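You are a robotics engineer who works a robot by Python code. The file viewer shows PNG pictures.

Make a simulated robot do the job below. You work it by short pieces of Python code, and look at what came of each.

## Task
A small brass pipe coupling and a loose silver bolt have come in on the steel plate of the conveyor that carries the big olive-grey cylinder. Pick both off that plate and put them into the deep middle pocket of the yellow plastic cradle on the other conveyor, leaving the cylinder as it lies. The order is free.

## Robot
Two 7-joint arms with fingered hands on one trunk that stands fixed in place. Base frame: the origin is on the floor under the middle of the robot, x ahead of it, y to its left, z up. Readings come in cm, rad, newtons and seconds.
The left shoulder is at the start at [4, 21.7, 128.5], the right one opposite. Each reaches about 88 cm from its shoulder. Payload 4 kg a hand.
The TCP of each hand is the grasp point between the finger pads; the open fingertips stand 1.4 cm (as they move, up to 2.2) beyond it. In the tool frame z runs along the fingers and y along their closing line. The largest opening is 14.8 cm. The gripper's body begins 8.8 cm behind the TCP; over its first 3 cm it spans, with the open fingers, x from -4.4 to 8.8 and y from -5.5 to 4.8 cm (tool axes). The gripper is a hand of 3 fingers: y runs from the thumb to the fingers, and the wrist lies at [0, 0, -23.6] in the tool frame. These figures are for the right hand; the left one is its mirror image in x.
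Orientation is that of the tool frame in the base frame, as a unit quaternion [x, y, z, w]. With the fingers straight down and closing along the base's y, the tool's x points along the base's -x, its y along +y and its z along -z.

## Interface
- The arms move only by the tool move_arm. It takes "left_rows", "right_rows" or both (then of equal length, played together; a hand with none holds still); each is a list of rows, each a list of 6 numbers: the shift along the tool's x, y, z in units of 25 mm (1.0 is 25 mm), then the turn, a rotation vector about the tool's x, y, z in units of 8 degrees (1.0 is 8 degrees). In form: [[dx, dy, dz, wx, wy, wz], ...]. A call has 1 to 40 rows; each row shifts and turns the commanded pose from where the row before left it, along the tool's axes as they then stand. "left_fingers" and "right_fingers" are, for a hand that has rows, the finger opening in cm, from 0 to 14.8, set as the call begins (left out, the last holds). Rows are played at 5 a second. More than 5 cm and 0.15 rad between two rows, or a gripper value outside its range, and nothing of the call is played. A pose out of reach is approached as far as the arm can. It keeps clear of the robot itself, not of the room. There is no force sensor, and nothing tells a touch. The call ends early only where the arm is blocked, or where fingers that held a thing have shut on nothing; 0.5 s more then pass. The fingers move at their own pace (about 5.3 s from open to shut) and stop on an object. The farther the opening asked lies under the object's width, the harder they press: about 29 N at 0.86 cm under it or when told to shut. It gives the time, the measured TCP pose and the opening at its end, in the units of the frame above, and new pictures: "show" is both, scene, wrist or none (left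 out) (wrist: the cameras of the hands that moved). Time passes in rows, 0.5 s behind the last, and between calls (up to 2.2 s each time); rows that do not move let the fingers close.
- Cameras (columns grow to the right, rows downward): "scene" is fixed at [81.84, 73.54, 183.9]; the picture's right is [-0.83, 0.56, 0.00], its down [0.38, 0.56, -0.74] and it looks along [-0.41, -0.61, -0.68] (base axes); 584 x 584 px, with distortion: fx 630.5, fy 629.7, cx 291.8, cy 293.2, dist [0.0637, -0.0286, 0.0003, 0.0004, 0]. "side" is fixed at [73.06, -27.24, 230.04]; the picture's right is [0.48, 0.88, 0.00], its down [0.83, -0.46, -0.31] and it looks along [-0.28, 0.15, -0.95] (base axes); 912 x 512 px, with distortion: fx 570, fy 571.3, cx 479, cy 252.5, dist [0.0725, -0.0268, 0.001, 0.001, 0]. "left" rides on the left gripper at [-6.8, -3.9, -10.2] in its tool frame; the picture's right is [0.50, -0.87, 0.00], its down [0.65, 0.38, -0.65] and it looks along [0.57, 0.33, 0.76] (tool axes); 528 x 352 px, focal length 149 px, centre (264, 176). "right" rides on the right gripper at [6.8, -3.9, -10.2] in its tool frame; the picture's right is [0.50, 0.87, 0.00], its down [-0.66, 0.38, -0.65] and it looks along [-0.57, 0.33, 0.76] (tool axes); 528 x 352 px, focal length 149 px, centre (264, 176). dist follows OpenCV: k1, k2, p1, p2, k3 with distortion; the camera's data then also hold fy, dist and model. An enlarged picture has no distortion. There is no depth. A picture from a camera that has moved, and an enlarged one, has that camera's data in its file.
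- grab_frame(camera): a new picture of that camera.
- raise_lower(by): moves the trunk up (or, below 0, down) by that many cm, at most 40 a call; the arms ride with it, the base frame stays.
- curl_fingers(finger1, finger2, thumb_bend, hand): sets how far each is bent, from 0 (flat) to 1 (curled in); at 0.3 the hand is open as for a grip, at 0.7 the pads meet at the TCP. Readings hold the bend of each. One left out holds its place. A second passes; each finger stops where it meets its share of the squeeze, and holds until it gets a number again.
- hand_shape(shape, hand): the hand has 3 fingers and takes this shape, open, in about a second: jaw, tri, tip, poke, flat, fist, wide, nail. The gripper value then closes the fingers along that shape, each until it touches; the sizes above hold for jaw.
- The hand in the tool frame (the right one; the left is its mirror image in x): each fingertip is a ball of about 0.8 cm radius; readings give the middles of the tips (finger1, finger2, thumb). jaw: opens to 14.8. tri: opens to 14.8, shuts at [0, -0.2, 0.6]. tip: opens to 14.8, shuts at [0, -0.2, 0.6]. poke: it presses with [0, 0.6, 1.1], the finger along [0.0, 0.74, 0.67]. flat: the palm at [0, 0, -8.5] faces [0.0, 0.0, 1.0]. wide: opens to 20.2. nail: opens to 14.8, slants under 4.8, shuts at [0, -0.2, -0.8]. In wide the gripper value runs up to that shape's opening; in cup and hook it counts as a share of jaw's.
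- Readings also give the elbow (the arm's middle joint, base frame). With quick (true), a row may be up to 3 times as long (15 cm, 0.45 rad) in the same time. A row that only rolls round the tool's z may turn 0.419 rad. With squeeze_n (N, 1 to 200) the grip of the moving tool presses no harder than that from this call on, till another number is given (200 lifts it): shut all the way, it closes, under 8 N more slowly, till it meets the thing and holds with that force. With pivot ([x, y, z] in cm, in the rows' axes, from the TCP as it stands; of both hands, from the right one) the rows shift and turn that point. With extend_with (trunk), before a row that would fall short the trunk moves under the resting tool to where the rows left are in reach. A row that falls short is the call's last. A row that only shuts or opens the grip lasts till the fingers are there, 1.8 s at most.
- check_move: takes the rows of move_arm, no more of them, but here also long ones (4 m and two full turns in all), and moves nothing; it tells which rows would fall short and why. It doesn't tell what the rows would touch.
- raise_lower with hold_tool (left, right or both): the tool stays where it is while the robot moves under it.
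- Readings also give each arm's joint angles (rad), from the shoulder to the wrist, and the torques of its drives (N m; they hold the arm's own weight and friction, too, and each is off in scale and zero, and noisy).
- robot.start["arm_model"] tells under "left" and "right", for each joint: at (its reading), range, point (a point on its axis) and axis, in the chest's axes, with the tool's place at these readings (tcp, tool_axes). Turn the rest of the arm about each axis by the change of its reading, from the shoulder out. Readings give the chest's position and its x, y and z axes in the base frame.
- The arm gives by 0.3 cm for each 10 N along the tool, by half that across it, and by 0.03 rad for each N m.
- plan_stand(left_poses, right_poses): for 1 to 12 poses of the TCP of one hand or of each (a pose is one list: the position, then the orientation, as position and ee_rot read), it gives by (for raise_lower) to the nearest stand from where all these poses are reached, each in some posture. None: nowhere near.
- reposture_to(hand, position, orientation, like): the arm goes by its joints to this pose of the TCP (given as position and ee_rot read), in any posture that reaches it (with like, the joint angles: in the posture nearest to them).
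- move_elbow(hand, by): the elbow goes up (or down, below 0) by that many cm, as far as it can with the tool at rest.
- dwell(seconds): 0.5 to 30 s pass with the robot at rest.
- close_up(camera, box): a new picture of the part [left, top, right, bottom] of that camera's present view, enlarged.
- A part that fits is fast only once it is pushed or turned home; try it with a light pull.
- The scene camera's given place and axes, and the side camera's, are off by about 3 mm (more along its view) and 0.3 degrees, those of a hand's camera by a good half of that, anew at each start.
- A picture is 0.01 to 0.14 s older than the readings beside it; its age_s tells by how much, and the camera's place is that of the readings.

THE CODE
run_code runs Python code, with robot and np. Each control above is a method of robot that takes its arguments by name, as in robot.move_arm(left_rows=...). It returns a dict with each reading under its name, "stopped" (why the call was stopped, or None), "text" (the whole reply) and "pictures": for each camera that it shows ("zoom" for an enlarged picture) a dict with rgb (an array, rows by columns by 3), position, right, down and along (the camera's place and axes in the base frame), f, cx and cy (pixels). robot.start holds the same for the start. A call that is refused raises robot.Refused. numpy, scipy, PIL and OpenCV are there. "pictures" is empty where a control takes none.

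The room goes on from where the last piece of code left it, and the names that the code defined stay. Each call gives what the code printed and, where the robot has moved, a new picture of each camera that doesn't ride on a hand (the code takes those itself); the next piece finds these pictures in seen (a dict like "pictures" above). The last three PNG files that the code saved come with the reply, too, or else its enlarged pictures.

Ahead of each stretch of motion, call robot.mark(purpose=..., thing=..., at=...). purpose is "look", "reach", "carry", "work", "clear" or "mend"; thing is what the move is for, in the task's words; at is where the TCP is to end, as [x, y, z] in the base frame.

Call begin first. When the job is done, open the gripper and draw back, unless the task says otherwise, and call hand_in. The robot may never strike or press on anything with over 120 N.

Request:
begin()

```text
The code runs in /workdir/runs/start0.
time_s: 0.0
left_position: [31.38, -1.58, 137.91]
left_ee_rot: [-0.001, 1.0, -0.001, 0.0]
left_finger_gap: 14.79
left_shape: jaw
left_bend: [0.3, 0.3, 0.3]
left_fingertips: [[-7.01, 4.13, 0.59], [7.12, 4.14, 0.56], [0.03, -8.17, 0.57]]
left_joint angles: [2.393, 0.194, -1.475, 1.649, -1.473, 2.128, -0.74]
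left_joint torques: [12.9, 1.63, 5.61, -5.34, 0.06, -0.08, 0.06]
left_elbow: [28.56, 25.79, 155.24]
right_position: [40.67, -21.8, 138.97]
right_ee_rot: [0.0, 1.0, 0.001, 0.0]
right_finger_gap: 14.77
right_shape: jaw
right_bend: [0.3, 0.3, 0.3]
right_fingertips: [[7.12, 4.1, 0.66], [-7.07, 4.06, 0.66], [-0.01, -8.19, 0.63]]
right_joint angles: [2.505, 0.651, -1.854, 1.59, -1.721, 2.37, 1.627]
right_joint torques: [10.3, -5.06, 5.93, -3.31, -0.05, 0.06, -0.26]
right_elbow: [23.27, -41.41, 152.71]
trunk travel left (down, up): [-45.5, 5.1]
chest position: [0.44, -0.03, 128.49]
chest axes: [[1.0, 0.0, -0.0037], [0.0, 1.0, 0.001], [0.0037, -0.001, 1.0]]
at 0 s; pictures: scene, side
```

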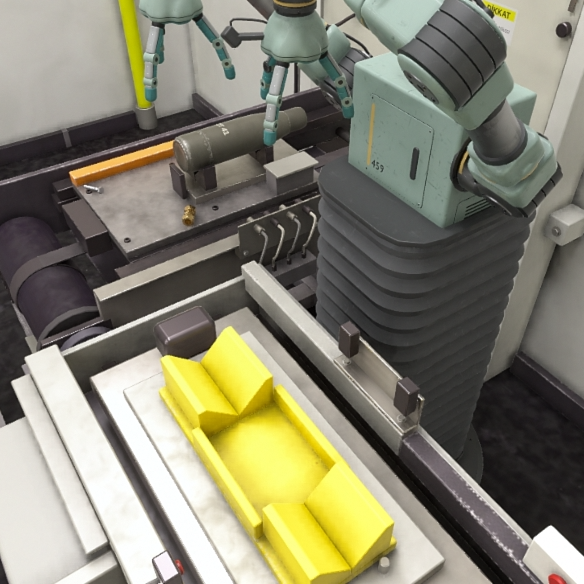

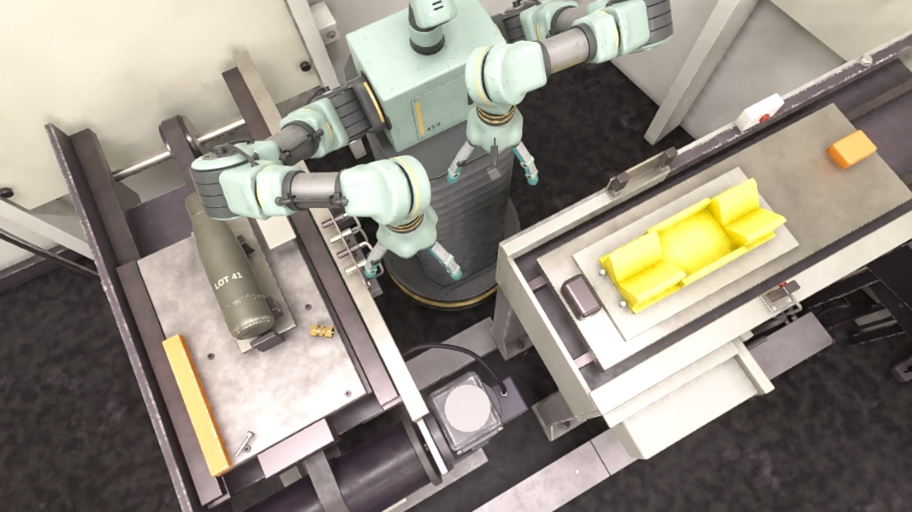

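```python
from PIL import Image
import cv2
print(robot.start.keys())
for k,v in robot.start['pictures'].items():
    print(k,{a:(b if a!='rgb' else b.shape) for a,b in v.items()})
print(robot.start['arm_model'])
Z={}
def zoom(name,cam,box):
    r=robot.close_up(camera=cam,box=box)
    p=r['pictures']['zoom']; Z[name]=p
    Image.fromarray(p['rgb']).save(name+'.png')
    print(name,{a:(b if a!='rgb' else b.shape) for a,b in p.items()})
    return p
zoom('side_c','side',[292,301,352,361])
zoom('scene_c','scene',[160,185,220,245])
zoom('side_b','side',[215,415,275,475])
```

```text
dict_keys(['stopped', 'text', 'time_s', 'left_position', 'left_ee_rot', 'left_finger_gap', 'left_shape', 'left_bend', 'left_fingertips', 'left_joint angles', 'left_joint torques', 'left_elbow', 'right_position', 'right_ee_rot', 'right_finger_gap', 'right_shape', 'right_bend', 'right_fingertips', 'right_joint angles', 'right_joint torques', 'right_elbow', 'trunk travel left (down, up)', 'chest position', 'chest axes', 'pictures', 'arm_model'])
scene {'position': array([ 81.84,  73.54, 183.9 ]), 'right': array([-0.8309,  0.5564,  0.    ]), 'down': array([ 0.3771,  0.5632, -0.7352]), 'along': array([-0.4091, -0.6109, -0.6778]), 'f': 630.5, 'cx': 291.8, 'cy': 293.2, 'fy': 629.7, 'dist': array([ 0.0637, -0.0286,  0.0003,  0.0004,  0.    ]), 'model': 'radial', 'age_s': 0.08, 'rgb': (584, 584, 3)}
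right {'position': array([ 33.93, -25.66, 149.22]), 'right': array([-0.5003,  0.8658,  0.0018]), 'down': array([0.6556, 0.3775, 0.654 ]), 'along': array([ 0.5656,  0.3284, -0.7565]), 'f': 148.8, 'cx': 264.0, 'cy': 176.0, 'age_s': 0.077, 'rgb': (352, 528, 3)}
left {'position': array([ 38.15,  -5.36, 148.15]), 'right': array([-0.4987, -0.8667,  0.0028]), 'down': array([-0.6547,  0.3789,  0.654 ]), 'along': array([-0.568 ,  0.3243, -0.7565]), 'f': 148.8, 'cx': 264.0, 'cy': 176.0, 'age_s': 0.087, 'rgb': (352, 528, 3)}
side {'position': array([ 73.06, -27.24, 230.04]), 'right': array([0.4805, 0.877 , 0.    ]), 'down': array([ 0.8325, -0.4561, -0.3145]), 'along': array([-0.2758,  0.1511, -0.9493]), 'f': 570.0, 'cx': 479.0, 'cy': 252.5, 'fy': 571.3, 'dist': array([ 0.0725, -0.0268,  0.001 ,  0.001 ,  0.    ]), 'model': 'radial', 'age_s': 0.076, 'rgb': (512, 912, 3)}
{'left': {'at': [2.3925, 0.19408, -1.47411, 1.64969, -1.47288, 2.12808, -0.7395], 'range': [[-1.15192, 2.96706], [-0.40143, 2.56563], [-2.56563, 2.56563], [0.03491, 2.51327], [-2.86234, 2.86234], [-2.86234, 2.86234], [-3.00197, 3.00197]], 'point': [[3.52, 14.77, 0.08], [3.52, 21.79, 0.07], [10.81, 23.91, 7.97], [28.0, 25.92, 27.03], [30.07, 17.48, 30.57], [30.19, -1.19, 33.4], [30.23, -1.21, 27.9]], 'axis': [[0.0, -1.0, 0.001], [-0.7349, 0.0007, 0.6782], [-0.6655, -0.1936, -0.7209], [0.7441, -0.0954, -0.6612], [-0.0066, 0.9887, -0.1501], [0.6354, 0.5864, 0.5024], [-0.0068, 0.0036, 1.0]], 'slides': [False, False, False, False, False, False, False], 'tcp': [30.35, -1.28, 9.84], 'tool_axes': [[-1.0, -0.0017, -0.0068], [-0.0016, 1.0, -0.0036], [0.0068, -0.0036, -1.0]]}, 'right': {'at': [2.50507, 0.65066, -1.85267, 1.59017, -1.72159, 2.37016, 1.62752], 'range': [[-1.15192, 2.96706], [-0.40143, 2.56563], [-2.56563, 2.56563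], [0.03491, 2.51327], [-2.86234, 2.86234], [-2.86234, 2.86234], [-3.00197, 3.00197]], 'point': [[3.52, -14.51, 0.11], [3.52, -21.52, 0.12], [8.68, -28.15, 7.16], [22.42, -41.32, 24.49], [28.84, -36.19, 29.02], [39.4, -21.53, 34.52], [39.44, -21.53, 29.02]], 'axis': [[0.0, -1.0, 0.001], [0.8063, -0.0006, -0.5915], [0.4706, -0.605, 0.6423], [-0.6748, 0.2221, 0.7037], [0.5592, 0.7762, 0.2912], [-0.0448, 0.8645, -0.5007], [0.0071, -0.0003, -1.0]], 'slides': [False, False, False, False, False, False, False], 'tcp': [39.56, -21.54, 10.96], 'tool_axes': [[-1.0, 0.0008, -0.0071], [0.0008, 1.0, -0.0003], [0.0071, -0.0003, -1.0]]}}
side_c {'position': array([ 73.06, -27.24, 230.04]), 'right': array([0.4805, 0.877 , 0.    ]), 'down': array([ 0.8325, -0.4561, -0.3145]), 'along': array([-0.2758,  0.1511, -0.9493]), 'f': 4912.2, 'cx': 1800.1, 'cy': -413.5, 'age_s': 0.076, 'rgb': (514, 912, 3)}
scene_c {'position': array([ 81.84,  73.54, 183.9 ]), 'right': array([-0.8309,  0.5564,  0.    ]), 'down': array([ 0.3771,  0.5632, -0.7352]), 'along': array([-0.4091, -0.6109, -0.6778]), 'f': 6143.0, 'cx': 1281.4, 'cy': 1052.8, 'age_s': 0.08, 'rgb': (584, 584, 3)}
side_b {'position': array([ 73.06, -27.24, 230.04]), 'right': array([0.4805, 0.877 , 0.    ]), 'down': array([ 0.8325, -0.4561, -0.3145]), 'along': array([-0.2758,  0.1511, -0.9493]), 'f': 4973.8, 'cx': 2463.2, 'cy': -1388.3, 'age_s': 0.076, 'rgb': (514, 912, 3)}
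at 0 s; pictures: side_c.png, scene_c.png, side_b.png
```

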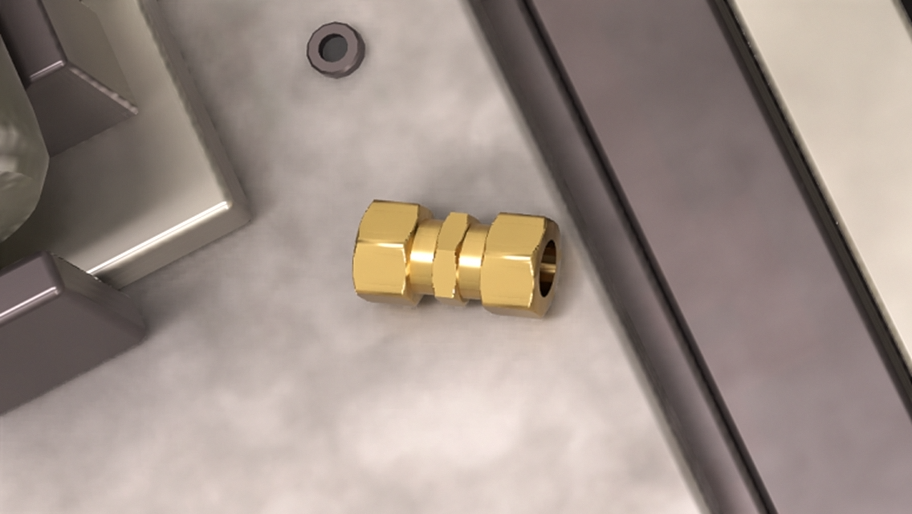

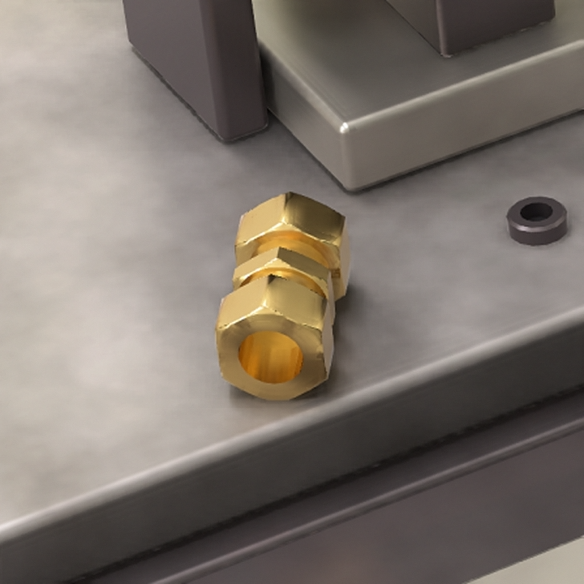

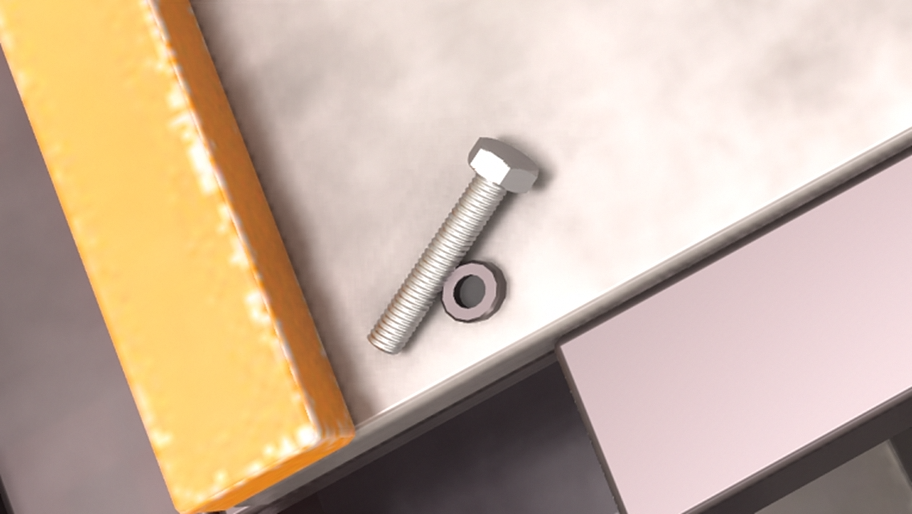

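```python
zoom('scene_b','scene',[62,158,122,218])
zoom('scene_y','scene',[140,310,420,584])
zoom('side_y','side',[580,160,800,330])
```

```text
scene_b {'position': array([ 81.84,  73.54, 183.9 ]), 'right': array([-0.8309,  0.5564,  0.    ]), 'down': array([ 0.3771,  0.5632, -0.7352]), 'along': array([-0.4091, -0.6109, -0.6778]), 'f': 6159.5, 'cx': 2229.5, 'cy': 1313.9, 'age_s': 0.08, 'rgb': (584, 584, 3)}
scene_y {'position': array([ 81.84,  73.54, 183.9 ]), 'right': array([-0.8309,  0.5564,  0.    ]), 'down': array([ 0.3771,  0.5632, -0.7352]), 'along': array([-0.4091, -0.6109, -0.6778]), 'f': 1319.1, 'cx': 316.4, 'cy': -26.4, 'age_s': 0.08, 'rgb': (584, 584, 3)}
side_y {'position': array([ 73.06, -27.24, 230.04]), 'right': array([0.4805, 0.877 , 0.    ]), 'down': array([ 0.8325, -0.4561, -0.3145]), 'along': array([-0.2758,  0.1511, -0.9493]), 'f': 1733.6, 'cx': -175.0, 'cy': 279.5, 'age_s': 0.076, 'rgb': (514, 912, 3)}
at 0 s; pictures: scene_b.png, scene_y.png, side_y.png
```

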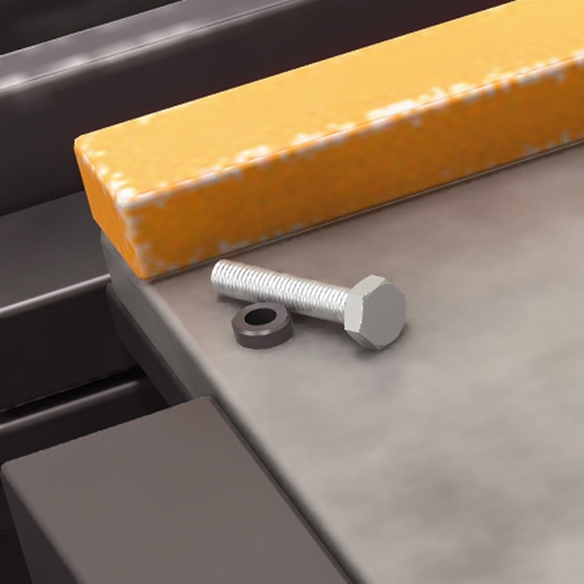

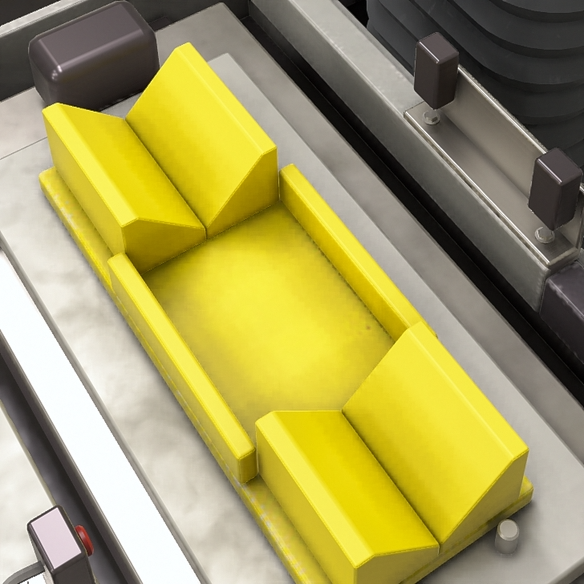

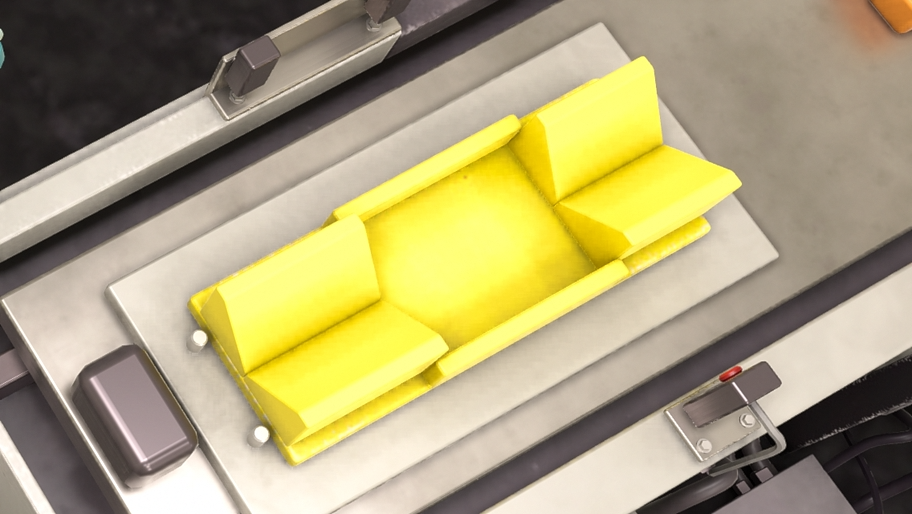

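```python
np.set_printoptions(precision=2,suppress=True)
def ray(p,uv):
    if 'dist' in p and p.get('dist') is not None:
        K=np.array([[p['f'],0,p['cx']],[0,p.get('fy',p['f']),p['cy']],[0,0,1.]])
        x,y=cv2.undistortPoints(np.array([[uv]],float),K,np.array(p['dist']))[0,0]
    else:
        x=(uv[0]-p['cx'])/p['f'];y=(uv[1]-p['cy'])/p['f']
    d=np.array(p['right'])*x+np.array(p['down'])*y+np.array(p['along'])
    return np.array(p['position'],float),d/np.linalg.norm(d)
def tri(*obs):
    A=np.zeros((3,3));b=np.zeros(3);R=[]
    for p,uv in obs:
        if isinstance(p,str):p=Z[p]
        o,d=ray(p,uv);M=np.eye(3)-np.outer(d,d);A+=M;b+=M@o;R.append((o,M))
    X=np.linalg.solve(A,b)
    return X,[round(float(np.linalg.norm(M@(X-o))),2) for o,M in R]
def onz(p,uv,z):
    if isinstance(p,str):p=Z[p]
    o,d=ray(p,uv);return o+d*(z-o[2])/d[2]
def proj(p,X):
    if isinstance(p,str):p=Z[p]
    v=np.array(X,float)-p['position'];x=v@p['right']/(v@p['along']);y=v@p['down']/(v@p['along'])
    if 'dist' in p:
        k1,k2,p1,p2,k3=p['dist'];r2=x*x+y*y;s=1+k1*r2+k2*r2*r2
        x,y=x*s+2*p1*x*y+p2*(r2+2*x*x),y*s+p1*(r2+2*y*y)+2*p2*x*y
    return np.array([p['cx']+p['f']*x,p['cy']+p.get('fy',p['f'])*y])
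print('screw near coupling top',tri(('side_c',(333,47)),('scene_c',(536,211))))
print('screw near bolt top',tri(('side_b',(471,291)),('scene_b',(261,317))))
print('bar corner top',tri(('side_b',(322,440)),('scene_b',(124,200))))
print('bar corner bottom',tri(('side_b',(354,432)),('scene_b',(145,281))))
print('coupling hole',tri(('side_c',(548,268)),('scene_c',(270,356))))
print('base corner top',tri(('side_c',(228,205)),('scene_c',(344,127))))
print('bolt tip',tri(('side_b',(383,343)),('scene_b',(217,277))))
print('bolt head top',tri(('side_b',(508,156)),('scene_b',(383,315))))
print('cradle')
for n,a,b in [('V1 inner bottom',(382,299),(206,229)),('V1 outer',(245,375),(125,117)),('V2 inner',(558,204),(342,409)),('V2 outer',(664,144),(440,545)),
 ('wall near robot end1',(337,215),(288,168)),('wall far end1',(441,367),(116,258)),('wall far end2',(622,265),(245,453)),('floor corner',(511,144),(396,345)),('V1 top',(358,216),(274,149)),('V1 top b',(447,347),(123,224)),('V2 top',(740,183),(357,567))]:
    print(n,tri(('side_y',a),('scene_y',b)))
print('spot',tri(('side_y',(465,177)),('scene_y',(368,327))))
```

```text
screw near coupling top (array([ 23.85, -49.11,  90.18]), [0.43, 0.43])
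screw near bolt top (array([ 47.87, -74.16,  90.08]), [0.37, 0.37])
bar corner top (array([ 49.8 , -78.15,  92.36]), [0.42, 0.42])
bar corner bottom (array([ 49.67, -78.35,  89.64]), [0.32, 0.32])
coupling hole (array([ 33.05, -46.17,  91.02]), [0.41, 0.41])
base corner top (array([ 27.18, -53.33,  91.71]), [0.44, 0.44])
bolt tip (array([ 48.07, -76.7 ,  90.1 ]), [0.27, 0.27])
bolt head top (array([ 45.19, -71.92,  90.39]), [0.36, 0.36])
cradle
V1 inner bottom (array([ 58.91,  25.68, 112.35]), [0.31, 0.31])
V1 outer (array([ 58.87,  14.04, 112.39]), [0.38, 0.38])
V2 inner (array([ 58.87,  41.2 , 112.12]), [0.47, 0.47])
V2 outer (array([ 58.9 ,  50.82, 112.13]), [0.36, 0.36])
wall near robot end1 (array([ 52.39,  25.64, 114.16]), [0.3, 0.3])
wall far end1 (array([ 65.26,  25.62, 114.11]), [0.23, 0.23])
wall far end2 (array([ 65.26,  41.24, 113.98]), [0.22, 0.22])
floor corner (array([ 53.88,  40.16, 113.39]), [0.17, 0.17])
V1 top (array([ 53.54,  25.67, 116.89]), [0.39, 0.39])
V1 top b (array([ 64.44,  25.53, 116.91]), [0.27, 0.27])
V2 top (array([ 64.42,  50.76, 116.5 ]), [0.29, 0.29])
spot (array([ 53.85,  37.03, 111.07]), [0.35, 0.35])
at 0 s; pictures: none, as the robot has not moved
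```

```python
for c in ['right','left']:
    r=robot.grab_frame(camera=c); p=r['pictures'][c]; Z[c+'0']=p
    Image.fromarray(p['rgb']).resize((1056,704),Image.LANCZOS).save(c+'0.png')
zoom('scene_h','scene',[120,0,380,160])
```

```text
scene_h {'position': array([ 81.84,  73.54, 183.9 ]), 'right': array([-0.83,  0.56,  0.  ]), 'down': array([ 0.38,  0.56, -0.74]), 'along': array([-0.41, -0.61, -0.68]), 'f': 1424.5, 'cx': 385.5, 'cy': 660.7, 'age_s': 0.08, 'rgb': (584, 584, 3)}
at 0 s; pictures: right0.png, left0.png, scene_h.png
```

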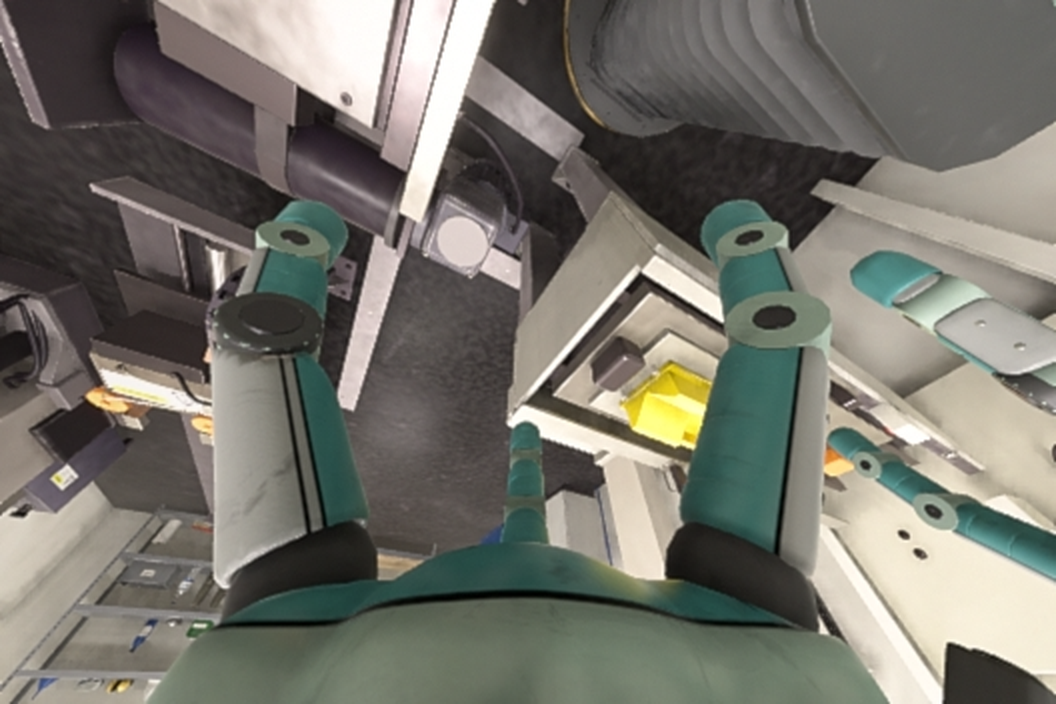

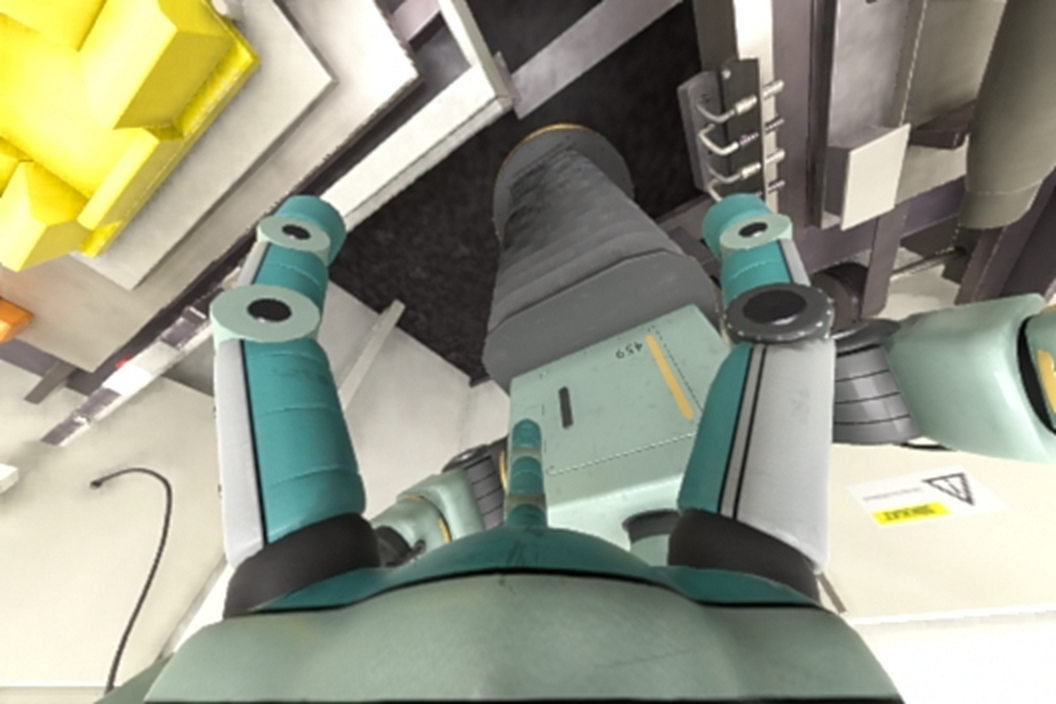

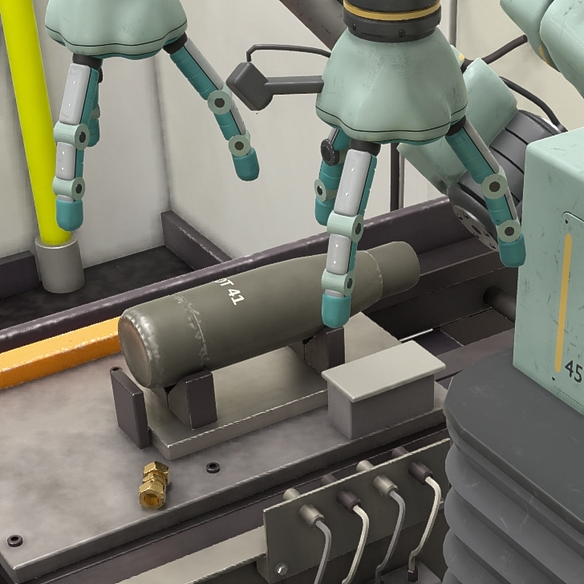

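```python
from scipy.spatial.transform import Rotation as Rot, Slerp
S=robot.start
def tips(s,h):
    R=Rot.from_quat(s[h+'_ee_rot']).as_matrix()
    return np.array(s[h+'_position'])+np.array(s[h+'_fingertips'])@R.T
T=np.vstack([tips(S,'right'),tips(S,'left')]);print(T)
def over(name,pts,rad=0.8,out=None,scale=1):
    p=Z[name];im=p['rgb'].copy()
    if scale!=1: im=cv2.resize(im,None,fx=scale,fy=scale,interpolation=cv2.INTER_CUBIC)
    for X in pts:
        uv=(proj(p,X)+0.5)*scale-0.5;r=rad*p['f']/((X-p['position'])@p['along'])*scale
        if abs(uv).max()<5000 and r>0: cv2.circle(im,(int(uv[0]*16),int(uv[1]*16)),int(r*16),(255,0,0),1,cv2.LINE_AA,4)
    Image.fromarray(im).save((out or name+'_o')+'.png')
zoom('side_hr','side',[350,220,480,293]);zoom('side_hl','side',[430,130,560,203])
over('scene_h',T,scale=2);over('side_hr',T);over('side_hl',T)
```

```text
[[ 33.55 -17.7  138.32]
 [ 47.74 -17.74 138.32]
 [ 40.68 -29.99 138.32]
 [ 38.38   2.56 137.31]
 [ 24.25   2.54 137.34]
 [ 31.37  -9.75 137.36]]
side_hr {'position': array([ 73.06, -27.24, 230.04]), 'right': array([0.48, 0.88, 0.  ]), 'down': array([ 0.83, -0.46, -0.31]), 'along': array([-0.28,  0.15, -0.95]), 'f': 4011.9, 'cx': 905.0, 'cy': 228.8, 'age_s': 0.076, 'rgb': (514, 912, 3)}
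side_hl {'position': array([ 73.06, -27.24, 230.04]), 'right': array([0.48, 0.88, 0.  ]), 'down': array([ 0.83, -0.46, -0.31]), 'along': array([-0.28,  0.15, -0.95]), 'f': 4006.9, 'cx': 344.1, 'cy': 858.4, 'age_s': 0.076, 'rgb': (514, 912, 3)}
at 0 s; pictures: scene_h_o.png, side_hr_o.png, side_hl_o.png
```

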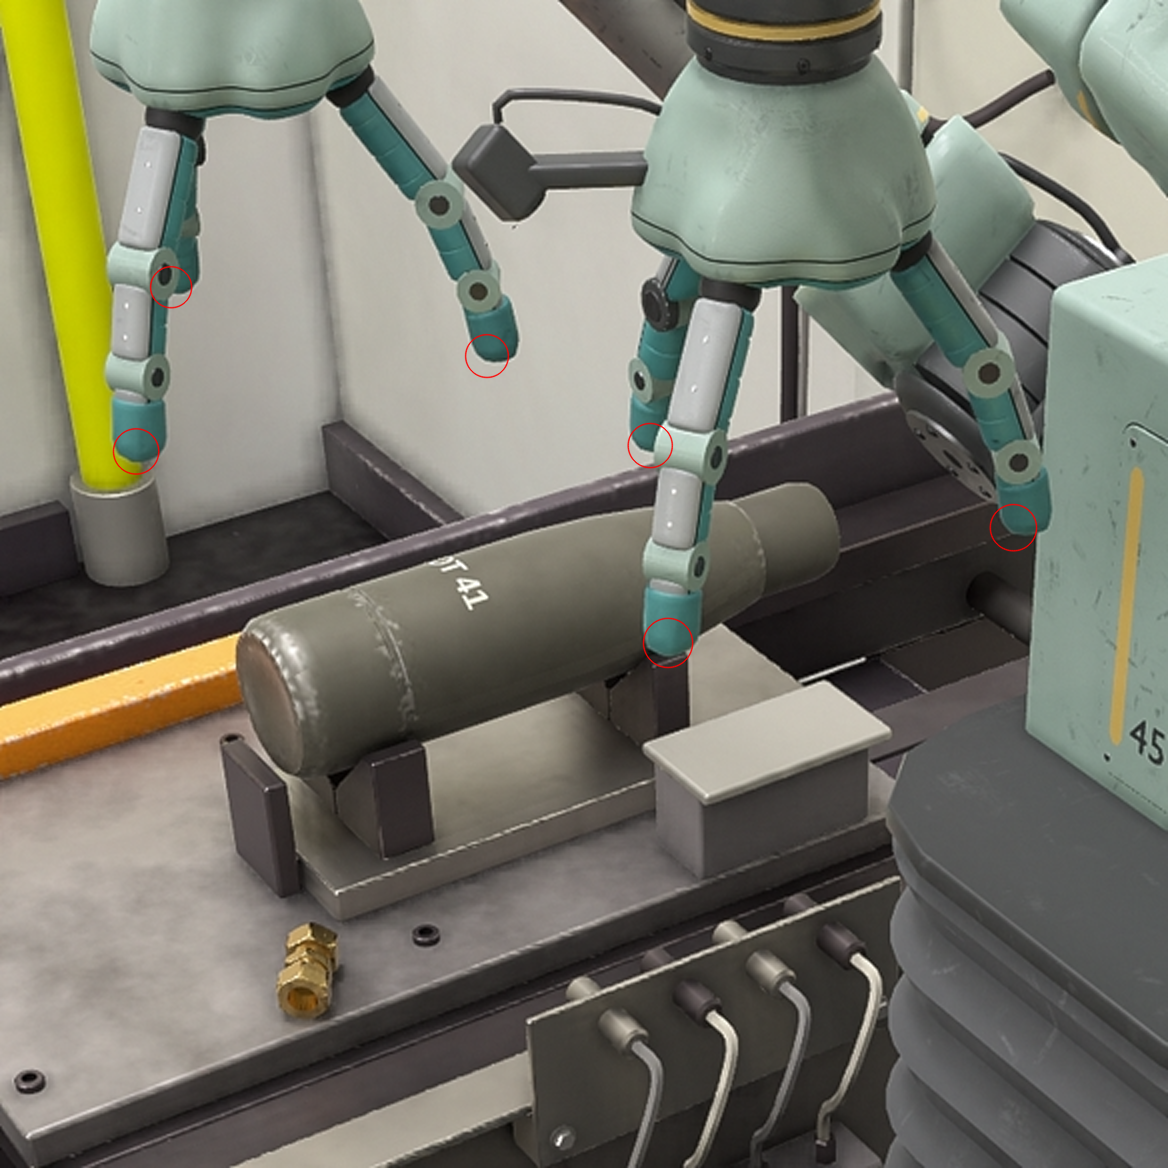

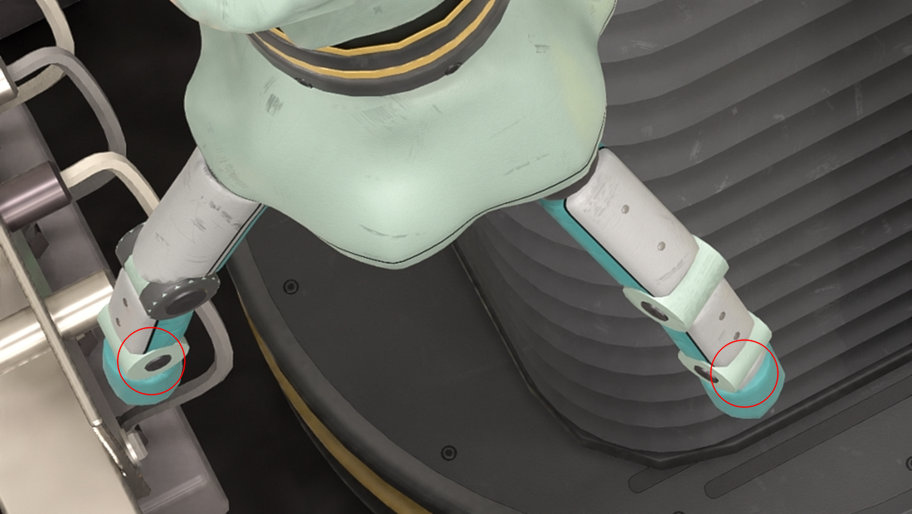

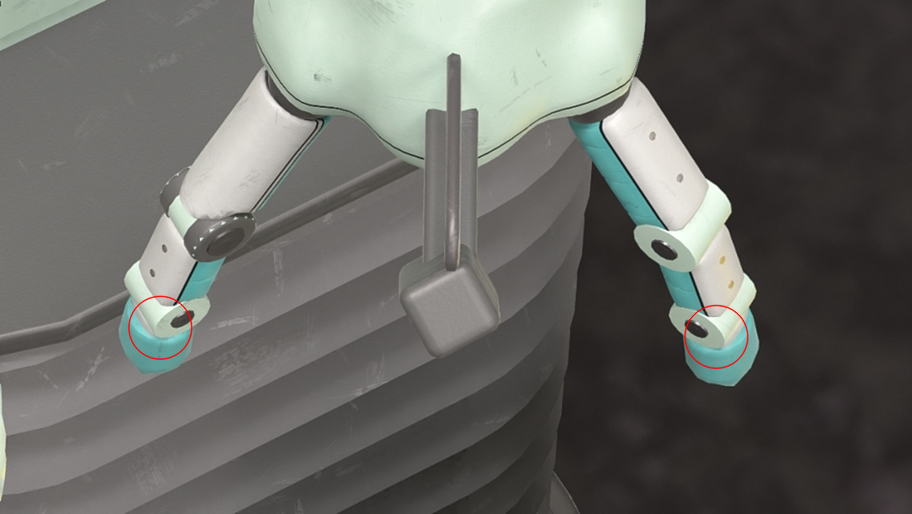

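```python
AM=S['arm_model']
def fk(h,q,chest=None,caxes=None):
    m=AM[h];R=np.eye(3);t=np.zeros(3);P=[];A=[]
    for i in range(7):
        a=np.array(m['axis'][i]);a=a/np.linalg.norm(a);p=np.array(m['point'][i])
        P.append(R@p+t);A.append(R@a)
        Ri=Rot.from_rotvec(a*(q[i]-m['at'][i])).as_matrix()
        t=R@(p-Ri@p)+t;R=R@Ri
    c=np.array(S['chest position'] if chest is None else chest);C=np.array(S['chest axes'] if caxes is None else caxes).T
    return c+C@(R@np.array(m['tcp'])+t),C@R@np.array(m['tool_axes']).T,c+np.array(P)@C.T,np.array(A)@C.T
print(fk('right',S['right_joint angles'])[:3])
def Rtool(yaw,tilt=0,tdir=0):
    # yaw: heading of tool y (deg); tilt: tool z leans toward heading tdir
    y=np.array([np.cos(np.radians(yaw)),np.sin(np.radians(yaw)),0]);z=np.array([0,0,-1.]);R=np.c_[np.cross(y,z),y,z]
    d=np.array([np.cos(np.radians(tdir)),np.sin(np.radians(tdir)),0])
    return Rot.from_rotvec(np.cross(z,d)*np.radians(tilt)).as_matrix()@R
def pose(p,R):return [float(x) for x in p]+[float(x) for x in Rot.from_matrix(R).as_quat()]
for tilt in [0,5,8,11,15,20]:
  for yaw in [31,211]:
    r=robot.plan_stand(right_poses=[pose([46.3,-73.8,90.0],Rtool(yaw,tilt,-51))]);print('bolt',tilt,yaw,r['text'][:200])
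for tilt in [20,25,30,35,40]:
  for yaw in [45,225]:
    r=robot.plan_stand(right_poses=[pose([57.5,31.5,113.5],Rtool(yaw,tilt,45))]);print('cradle',tilt,yaw,r['text'][:200])
```

```text
(array([ 40.05, -21.61, 139.25]), array([[-1.,  0.,  0.],
       [ 0.,  1.,  0.],
       [-0.,  0., -1.]]), array([[  3.96, -14.54, 128.57],
       [  3.96, -21.55, 128.58],
       [  9.15, -28.19, 135.59],
       [ 22.95, -41.39, 152.85],
       [ 29.4 , -36.27, 157.35],
       [ 40.  , -21.62, 162.81],
       [ 40.01, -21.62, 157.31]]))
bolt 0 31 by: None
bolt 0 211 by: None
bolt 5 31 by: None
bolt 5 211 by: None
bolt 8 31 by: None
bolt 8 211 by: None
bolt 11 31 by: None
bolt 11 211 by: None
bolt 15 31 by: -10.0
bolt 15 211 by: -10.0
bolt 20 31 by: -10.0
bolt 20 211 by: -10.0
cradle 20 45 by: None
cradle 20 225 by: None
cradle 25 45 by: None
cradle 25 225 by: None
cradle 30 45 by: None
cradle 30 225 by: None
cradle 35 45 by: None
cradle 35 225 by: None
cradle 40 45 by: 0.0
cradle 40 225 by: 0.0
at 0 s; pictures: scene, side
```

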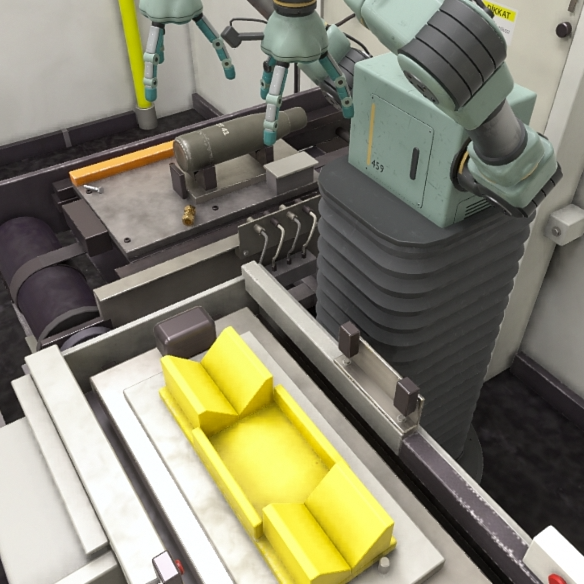

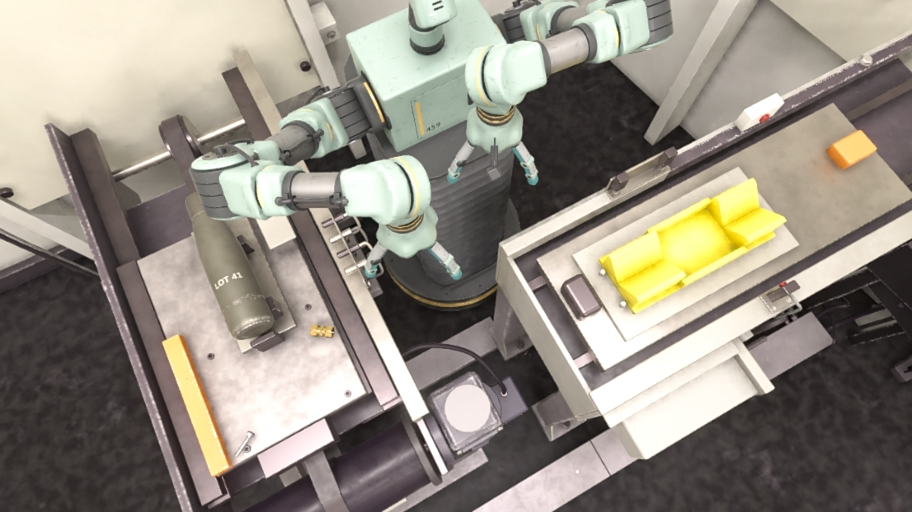

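```python
def rows_from(poses,p0,R0):
    rows=[];p,R=np.array(p0,float),R0
    for p1,R1 in poses:
        rows.append([float(x) for x in np.r_[R.T@(np.array(p1)-p)/2.5,np.degrees(Rot.from_matrix(R.T@R1).as_rotvec())/8]]);p,R=np.array(p1,float),R1
    return rows
def cur(s,h='right'):return np.array(s[h+'_position'],float),Rot.from_quat(s[h+'_ee_rot']).as_matrix()
p0,R0=cur(S)
for tilt in [11.5,12,12.5,13,14]:
    r=robot.plan_stand(right_poses=[pose([46.3,-73.8,90.0],Rtool(31,tilt,-51))]);print('bolt',tilt,r['text'][:200])
for tilt in [8,11,14,16,18,20]:
    R=Rtool(31,tilt,-51);p=np.array([46.3,-73.8,90.0])
    r=robot.check_move(right_rows=rows_from([([40,-55,110],Rtool(31)),(p,R)],p0,R0));print(tilt,np.linalg.norm(p-23.6*R[:,2]-[3.96,-21.55,128.58]).round(1),r['text'])
for tilt in [28,32,36,40]:
    R=Rtool(45,tilt,45);p=np.array([57.5,31.5,113.5])
    r=robot.check_move(right_rows=rows_from([([60,-5,125],Rtool(45,25,20)),(p,R)],p0,R0));print(tilt,np.linalg.norm(p-23.6*R[:,2]-[3.96,-21.55,128.58]).round(1),r['text'])
```

```text
bolt 11.5 by: None
bolt 12 by: None
bolt 12.5 by: None
bolt 13 by: None
bolt 14 by: None
8 65.8 right hand would fall short: row 2 (row 2: the arm is stretched; short by 0.9 cm and 0.0 rad; the last pose is in reach with the trunk moved by -5.0 cm; with extend_with the robot looks for a place from which the rows are in reach)
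right fingertips at the last pose, as now bent (base frame): [[46.0, -65.7, 88.7], [53.2, -77.7, 90.7], [39.1, -78.0, 89.5]]
11 64.6 every row is in reach
right fingertips at the last pose, as now bent (base frame): [[46.1, -65.7, 88.4], [53.2, -77.7, 91.1], [39.1, -78.1, 89.4]]
14 63.5 every row is in reach
right fingertips at the last pose, as now bent (base frame): [[46.1, -65.8, 88.1], [53.2, -77.7, 91.5], [39.1, -78.1, 89.4]]
16 62.8 every row is in reach
right fingertips at the last pose, as now bent (base frame): [[46.2, -65.9, 87.9], [53.2, -77.6, 91.7], [39.2, -78.1, 89.3]]
18 62.1 every row is in reach
right fingertips at the last pose, as now bent (base frame): [[46.3, -65.9, 87.6], [53.1, -77.6, 92.0], [39.2, -78.2, 89.3]]
20 61.4 every row is in reach
right fingertips at the last pose, as now bent (base frame): [[46.3, -66.0, 87.4], [53.1, -77.5, 92.3], [39.2, -78.2, 89.3]]
28 64.5 right hand would fall short: row 2 (row 2: joint 2, 7 at its end (1 is at the shoulder); short by 5.3 cm and 0.017 rad; no clear posture reaches the last pose from here; it does with the tool turned by [0.192, -0.192, 0.0] rad about the base axes; with extend_with the robot looks for a place from which the rows are in reach)
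right fingertips at the last pose, as now bent (base frame): [[55.1, 39.4, 115.0], [65.1, 29.3, 115.0], [52.4, 26.6, 109.2]]
32 63.1 right hand would fall short: row 2 (row 2: joint 2, 7 at its end (1 is at the shoulder); short by 4.5 cm and 0.035 rad; no clear posture reaches the last pose from here; it does with the tool turned by [0.244, -0.017, 0.105] rad about the base axes; with extend_with the robot looks for a place from which the rows are in reach)
right fingertips at the last pose, as now bent (base frame): [[55.0, 39.3, 115.2], [65.0, 29.2, 115.3], [52.7, 26.9, 108.7]]
36 61.6 right hand would fall short: row 2 (row 2: joint 2, 5, 7 at its end (1 is at the shoulder); short by 3.8 cm and 0.035 rad; no clear posture reaches the last pose from here; it does with the tool turned by [0.244, -0.017, 0.105] rad about the base axes; with extend_with the robot looks for a place from which the rows are in reach)
right fingertips at the last pose, as now bent (base frame): [[54.9, 39.2, 115.5], [65.0, 29.1, 115.5], [52.9, 27.1, 108.3]]
40 60.3 right hand would fall short: row 2 (row 2: joint 5, 7 at its end (1 is at the shoulder); short by 9.6 cm and 0.105 rad; another posture of the arm reaches the last pose; with extend_with the robot looks for a place from which the rows are in reach)
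right fingertips at the last pose, as now bent (base frame): [[54.8, 39.1, 115.8], [64.9, 29.0, 115.8], [53.2, 27.4, 107.9]]
at 0 s; pictures: scene, side
```

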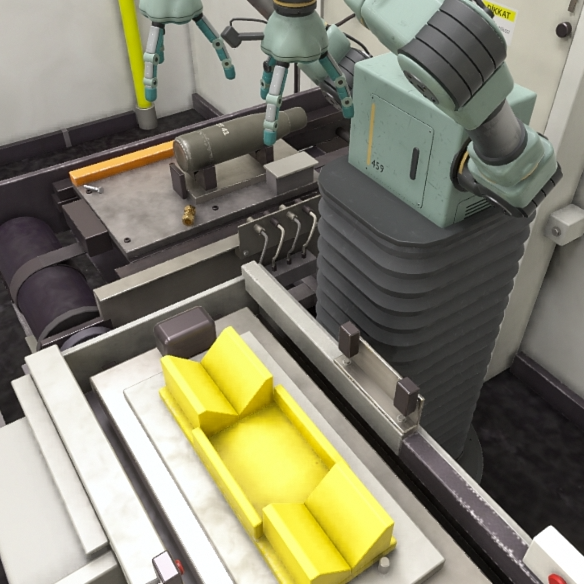

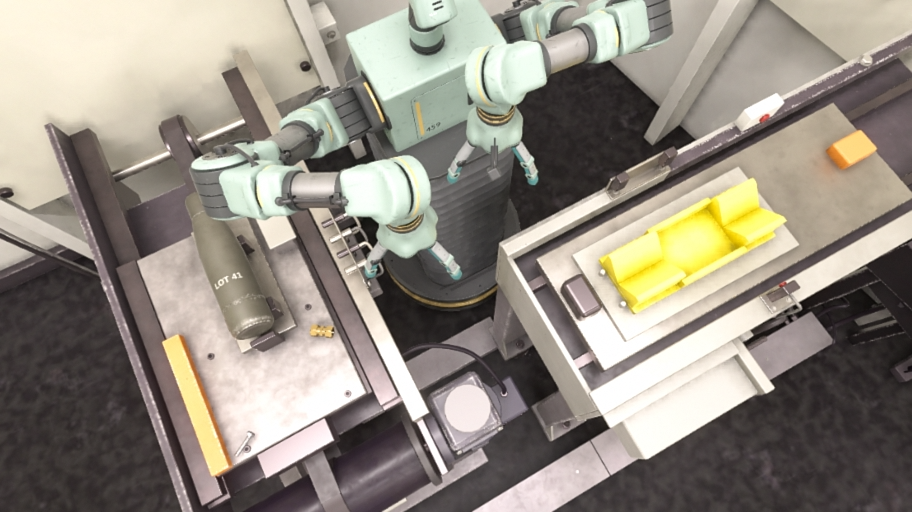

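```python
zoom('side_e','side',[170,260,450,418])
zoom('scene_e','scene',[140,100,330,290])
zoom('scene_f','scene',[0,120,270,390])
```

```text
side_e {'position': array([ 73.06, -27.24, 230.04]), 'right': array([0.48, 0.88, 0.  ]), 'down': array([ 0.83, -0.46, -0.31]), 'along': array([-0.28,  0.15, -0.95]), 'f': 1867.8, 'cx': 1001.0, 'cy': -23.8, 'age_s': 0.076, 'rgb': (514, 912, 3)}
scene_e {'position': array([ 81.84,  73.54, 183.9 ]), 'right': array([-0.83,  0.56,  0.  ]), 'down': array([ 0.38,  0.56, -0.74]), 'along': array([-0.41, -0.61, -0.68]), 'f': 1943.5, 'cx': 466.3, 'cy': 593.3, 'age_s': 0.08, 'rgb': (584, 584, 3)}
scene_f {'position': array([ 81.84,  73.54, 183.9 ]), 'right': array([-0.83,  0.56,  0.  ]), 'down': array([ 0.38,  0.56, -0.74]), 'along': array([-0.41, -0.61, -0.68]), 'f': 1366.7, 'cx': 628.0, 'cy': 374.2, 'age_s': 0.08, 'rgb': (584, 584, 3)}
at 0 s; pictures: side_e.png, scene_e.png, scene_f.png
```

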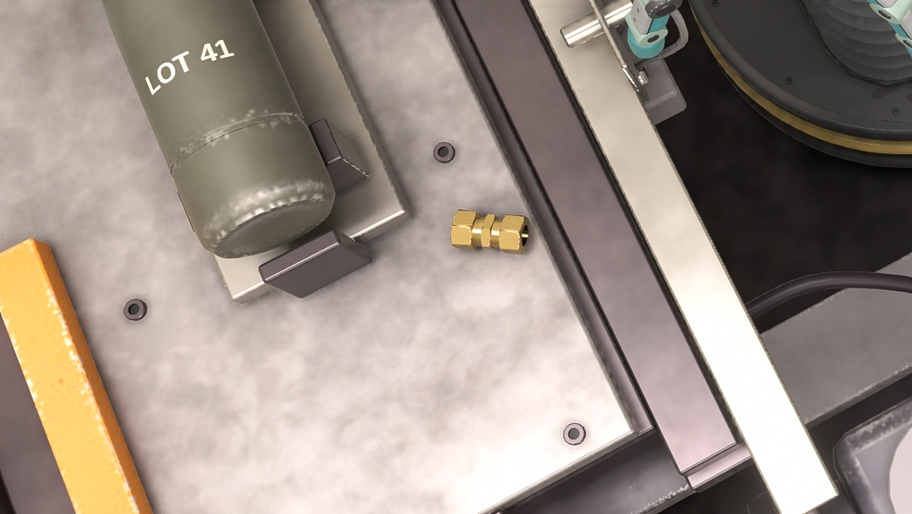

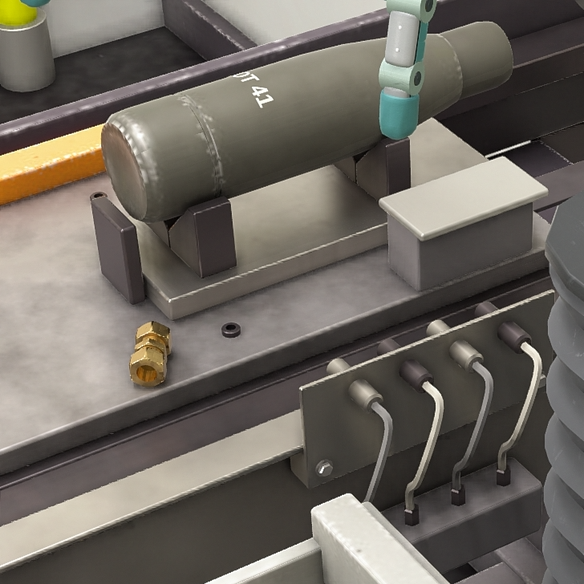

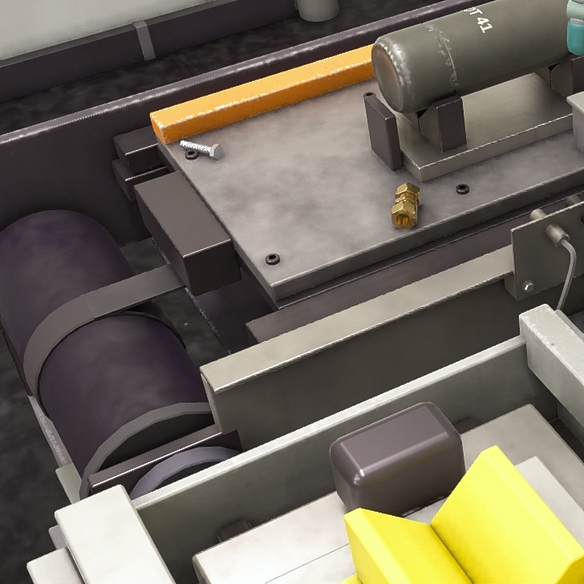

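```python
for n,a,b in [('stop top near',('side_e',(338,240)),('scene_e',(122,231))),('stop top far',('side_e',(265,280)),('scene_e',(92,201))),
 ('cyl end centre',('side_e',(272,226)),('scene_e',(124,176))),('digit 1',('side_e',(227,48)),('scene_e',(263,102))),
 ('screw corner',('side_e',(573,433)),('scene_f',(272,258))),('plate corner',('side_e',(635,432)),('scene_f',(276,287))),
 ('rail end',('side_e',(838,495)),('scene_f',(214,391))),('screw far',('side_e',(134,309)),('scene_e',(98,196))),
 ('block corner',('side_b',(560,346)),('scene_b',(209,398)))]:
    print(n,tri(a,b))
Z['side0']=S['pictures']['side'];Z['scene0']=S['pictures']['scene']
for n,a,b in [('conv2 rail corner',(498,245),(253,262)),('rail corner2',(507,260),(243,268)),('rail far',(603,417),(57,346)),('sensor1',(620,176),(349,326)),('sensor2',(668,152),(408,385)),('bumper',(580,294),(184,323))]:
    print(n,tri(('side0',a),('scene0',b)))
print('sensor1 top',tri(('side_y',(260,52)),('scene_y',(436,48))))
zoom('left_y','left',[0,0,200,150])
zoom('right_p','right',[60,0,260,133])
```

```text
stop top near (array([ 28.77, -57.27,  97.02]), [0.27, 0.27])
stop top far (array([ 28.85, -62.92,  97.  ]), [0.35, 0.35])
cyl end centre (array([ 26.65, -60.28, 100.02]), [0.24, 0.24])
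digit 1 (array([ 14.92, -57.18, 104.58]), [0.32, 0.32])
screw corner (array([ 47.84, -49.24,  89.9 ]), [0.32, 0.32])
plate corner (array([ 49.51, -45.3 ,  89.  ]), [0.62, 0.62])
rail end (array([ 60.86, -34.34,  88.  ]), [0.35, 0.35])
screw far (array([ 23.88, -74.11,  90.18]), [0.4, 0.4])
block corner (array([ 50.08, -72.97,  88.94]), [0.41, 0.41])
conv2 rail corner (array([ 38.72,  -3.63, 110.35]), [0.06, 0.06])
rail corner2 (array([ 41.85,  -3.33, 110.16]), [0.87, 0.87])
rail far (array([ 77.67,  -2.85, 111.01]), [2.85, 2.85])
sensor1 (array([ 39.89,  25.27, 118.82]), [0.26, 0.26])
sensor2 (array([ 39.79,  37.77, 118.2 ]), [0.35, 0.35])
bumper (array([ 57.12,   5.73, 112.77]), [0.18, 0.18])
sensor1 top (array([ 40.32,  25.71, 118.81]), [0.34, 0.34])
left_y {'position': array([ 38.15,  -5.36, 148.15]), 'right': array([-0.5 , -0.87,  0.  ]), 'down': array([-0.65,  0.38,  0.65]), 'along': array([-0.57,  0.32, -0.76]), 'f': 349.1, 'cx': 619.5, 'cy': 413.0, 'age_s': 0.087, 'rgb': (352, 528, 3)}
right_p {'position': array([ 33.93, -25.66, 149.22]), 'right': array([-0.5 ,  0.87,  0.  ]), 'down': array([0.66, 0.38, 0.65]), 'along': array([ 0.57,  0.33, -0.76]), 'f': 392.7, 'cx': 538.6, 'cy': 464.6, 'age_s': 0.077, 'rgb': (352, 528, 3)}
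at 0 s; pictures: left_y.png, right_p.png
```

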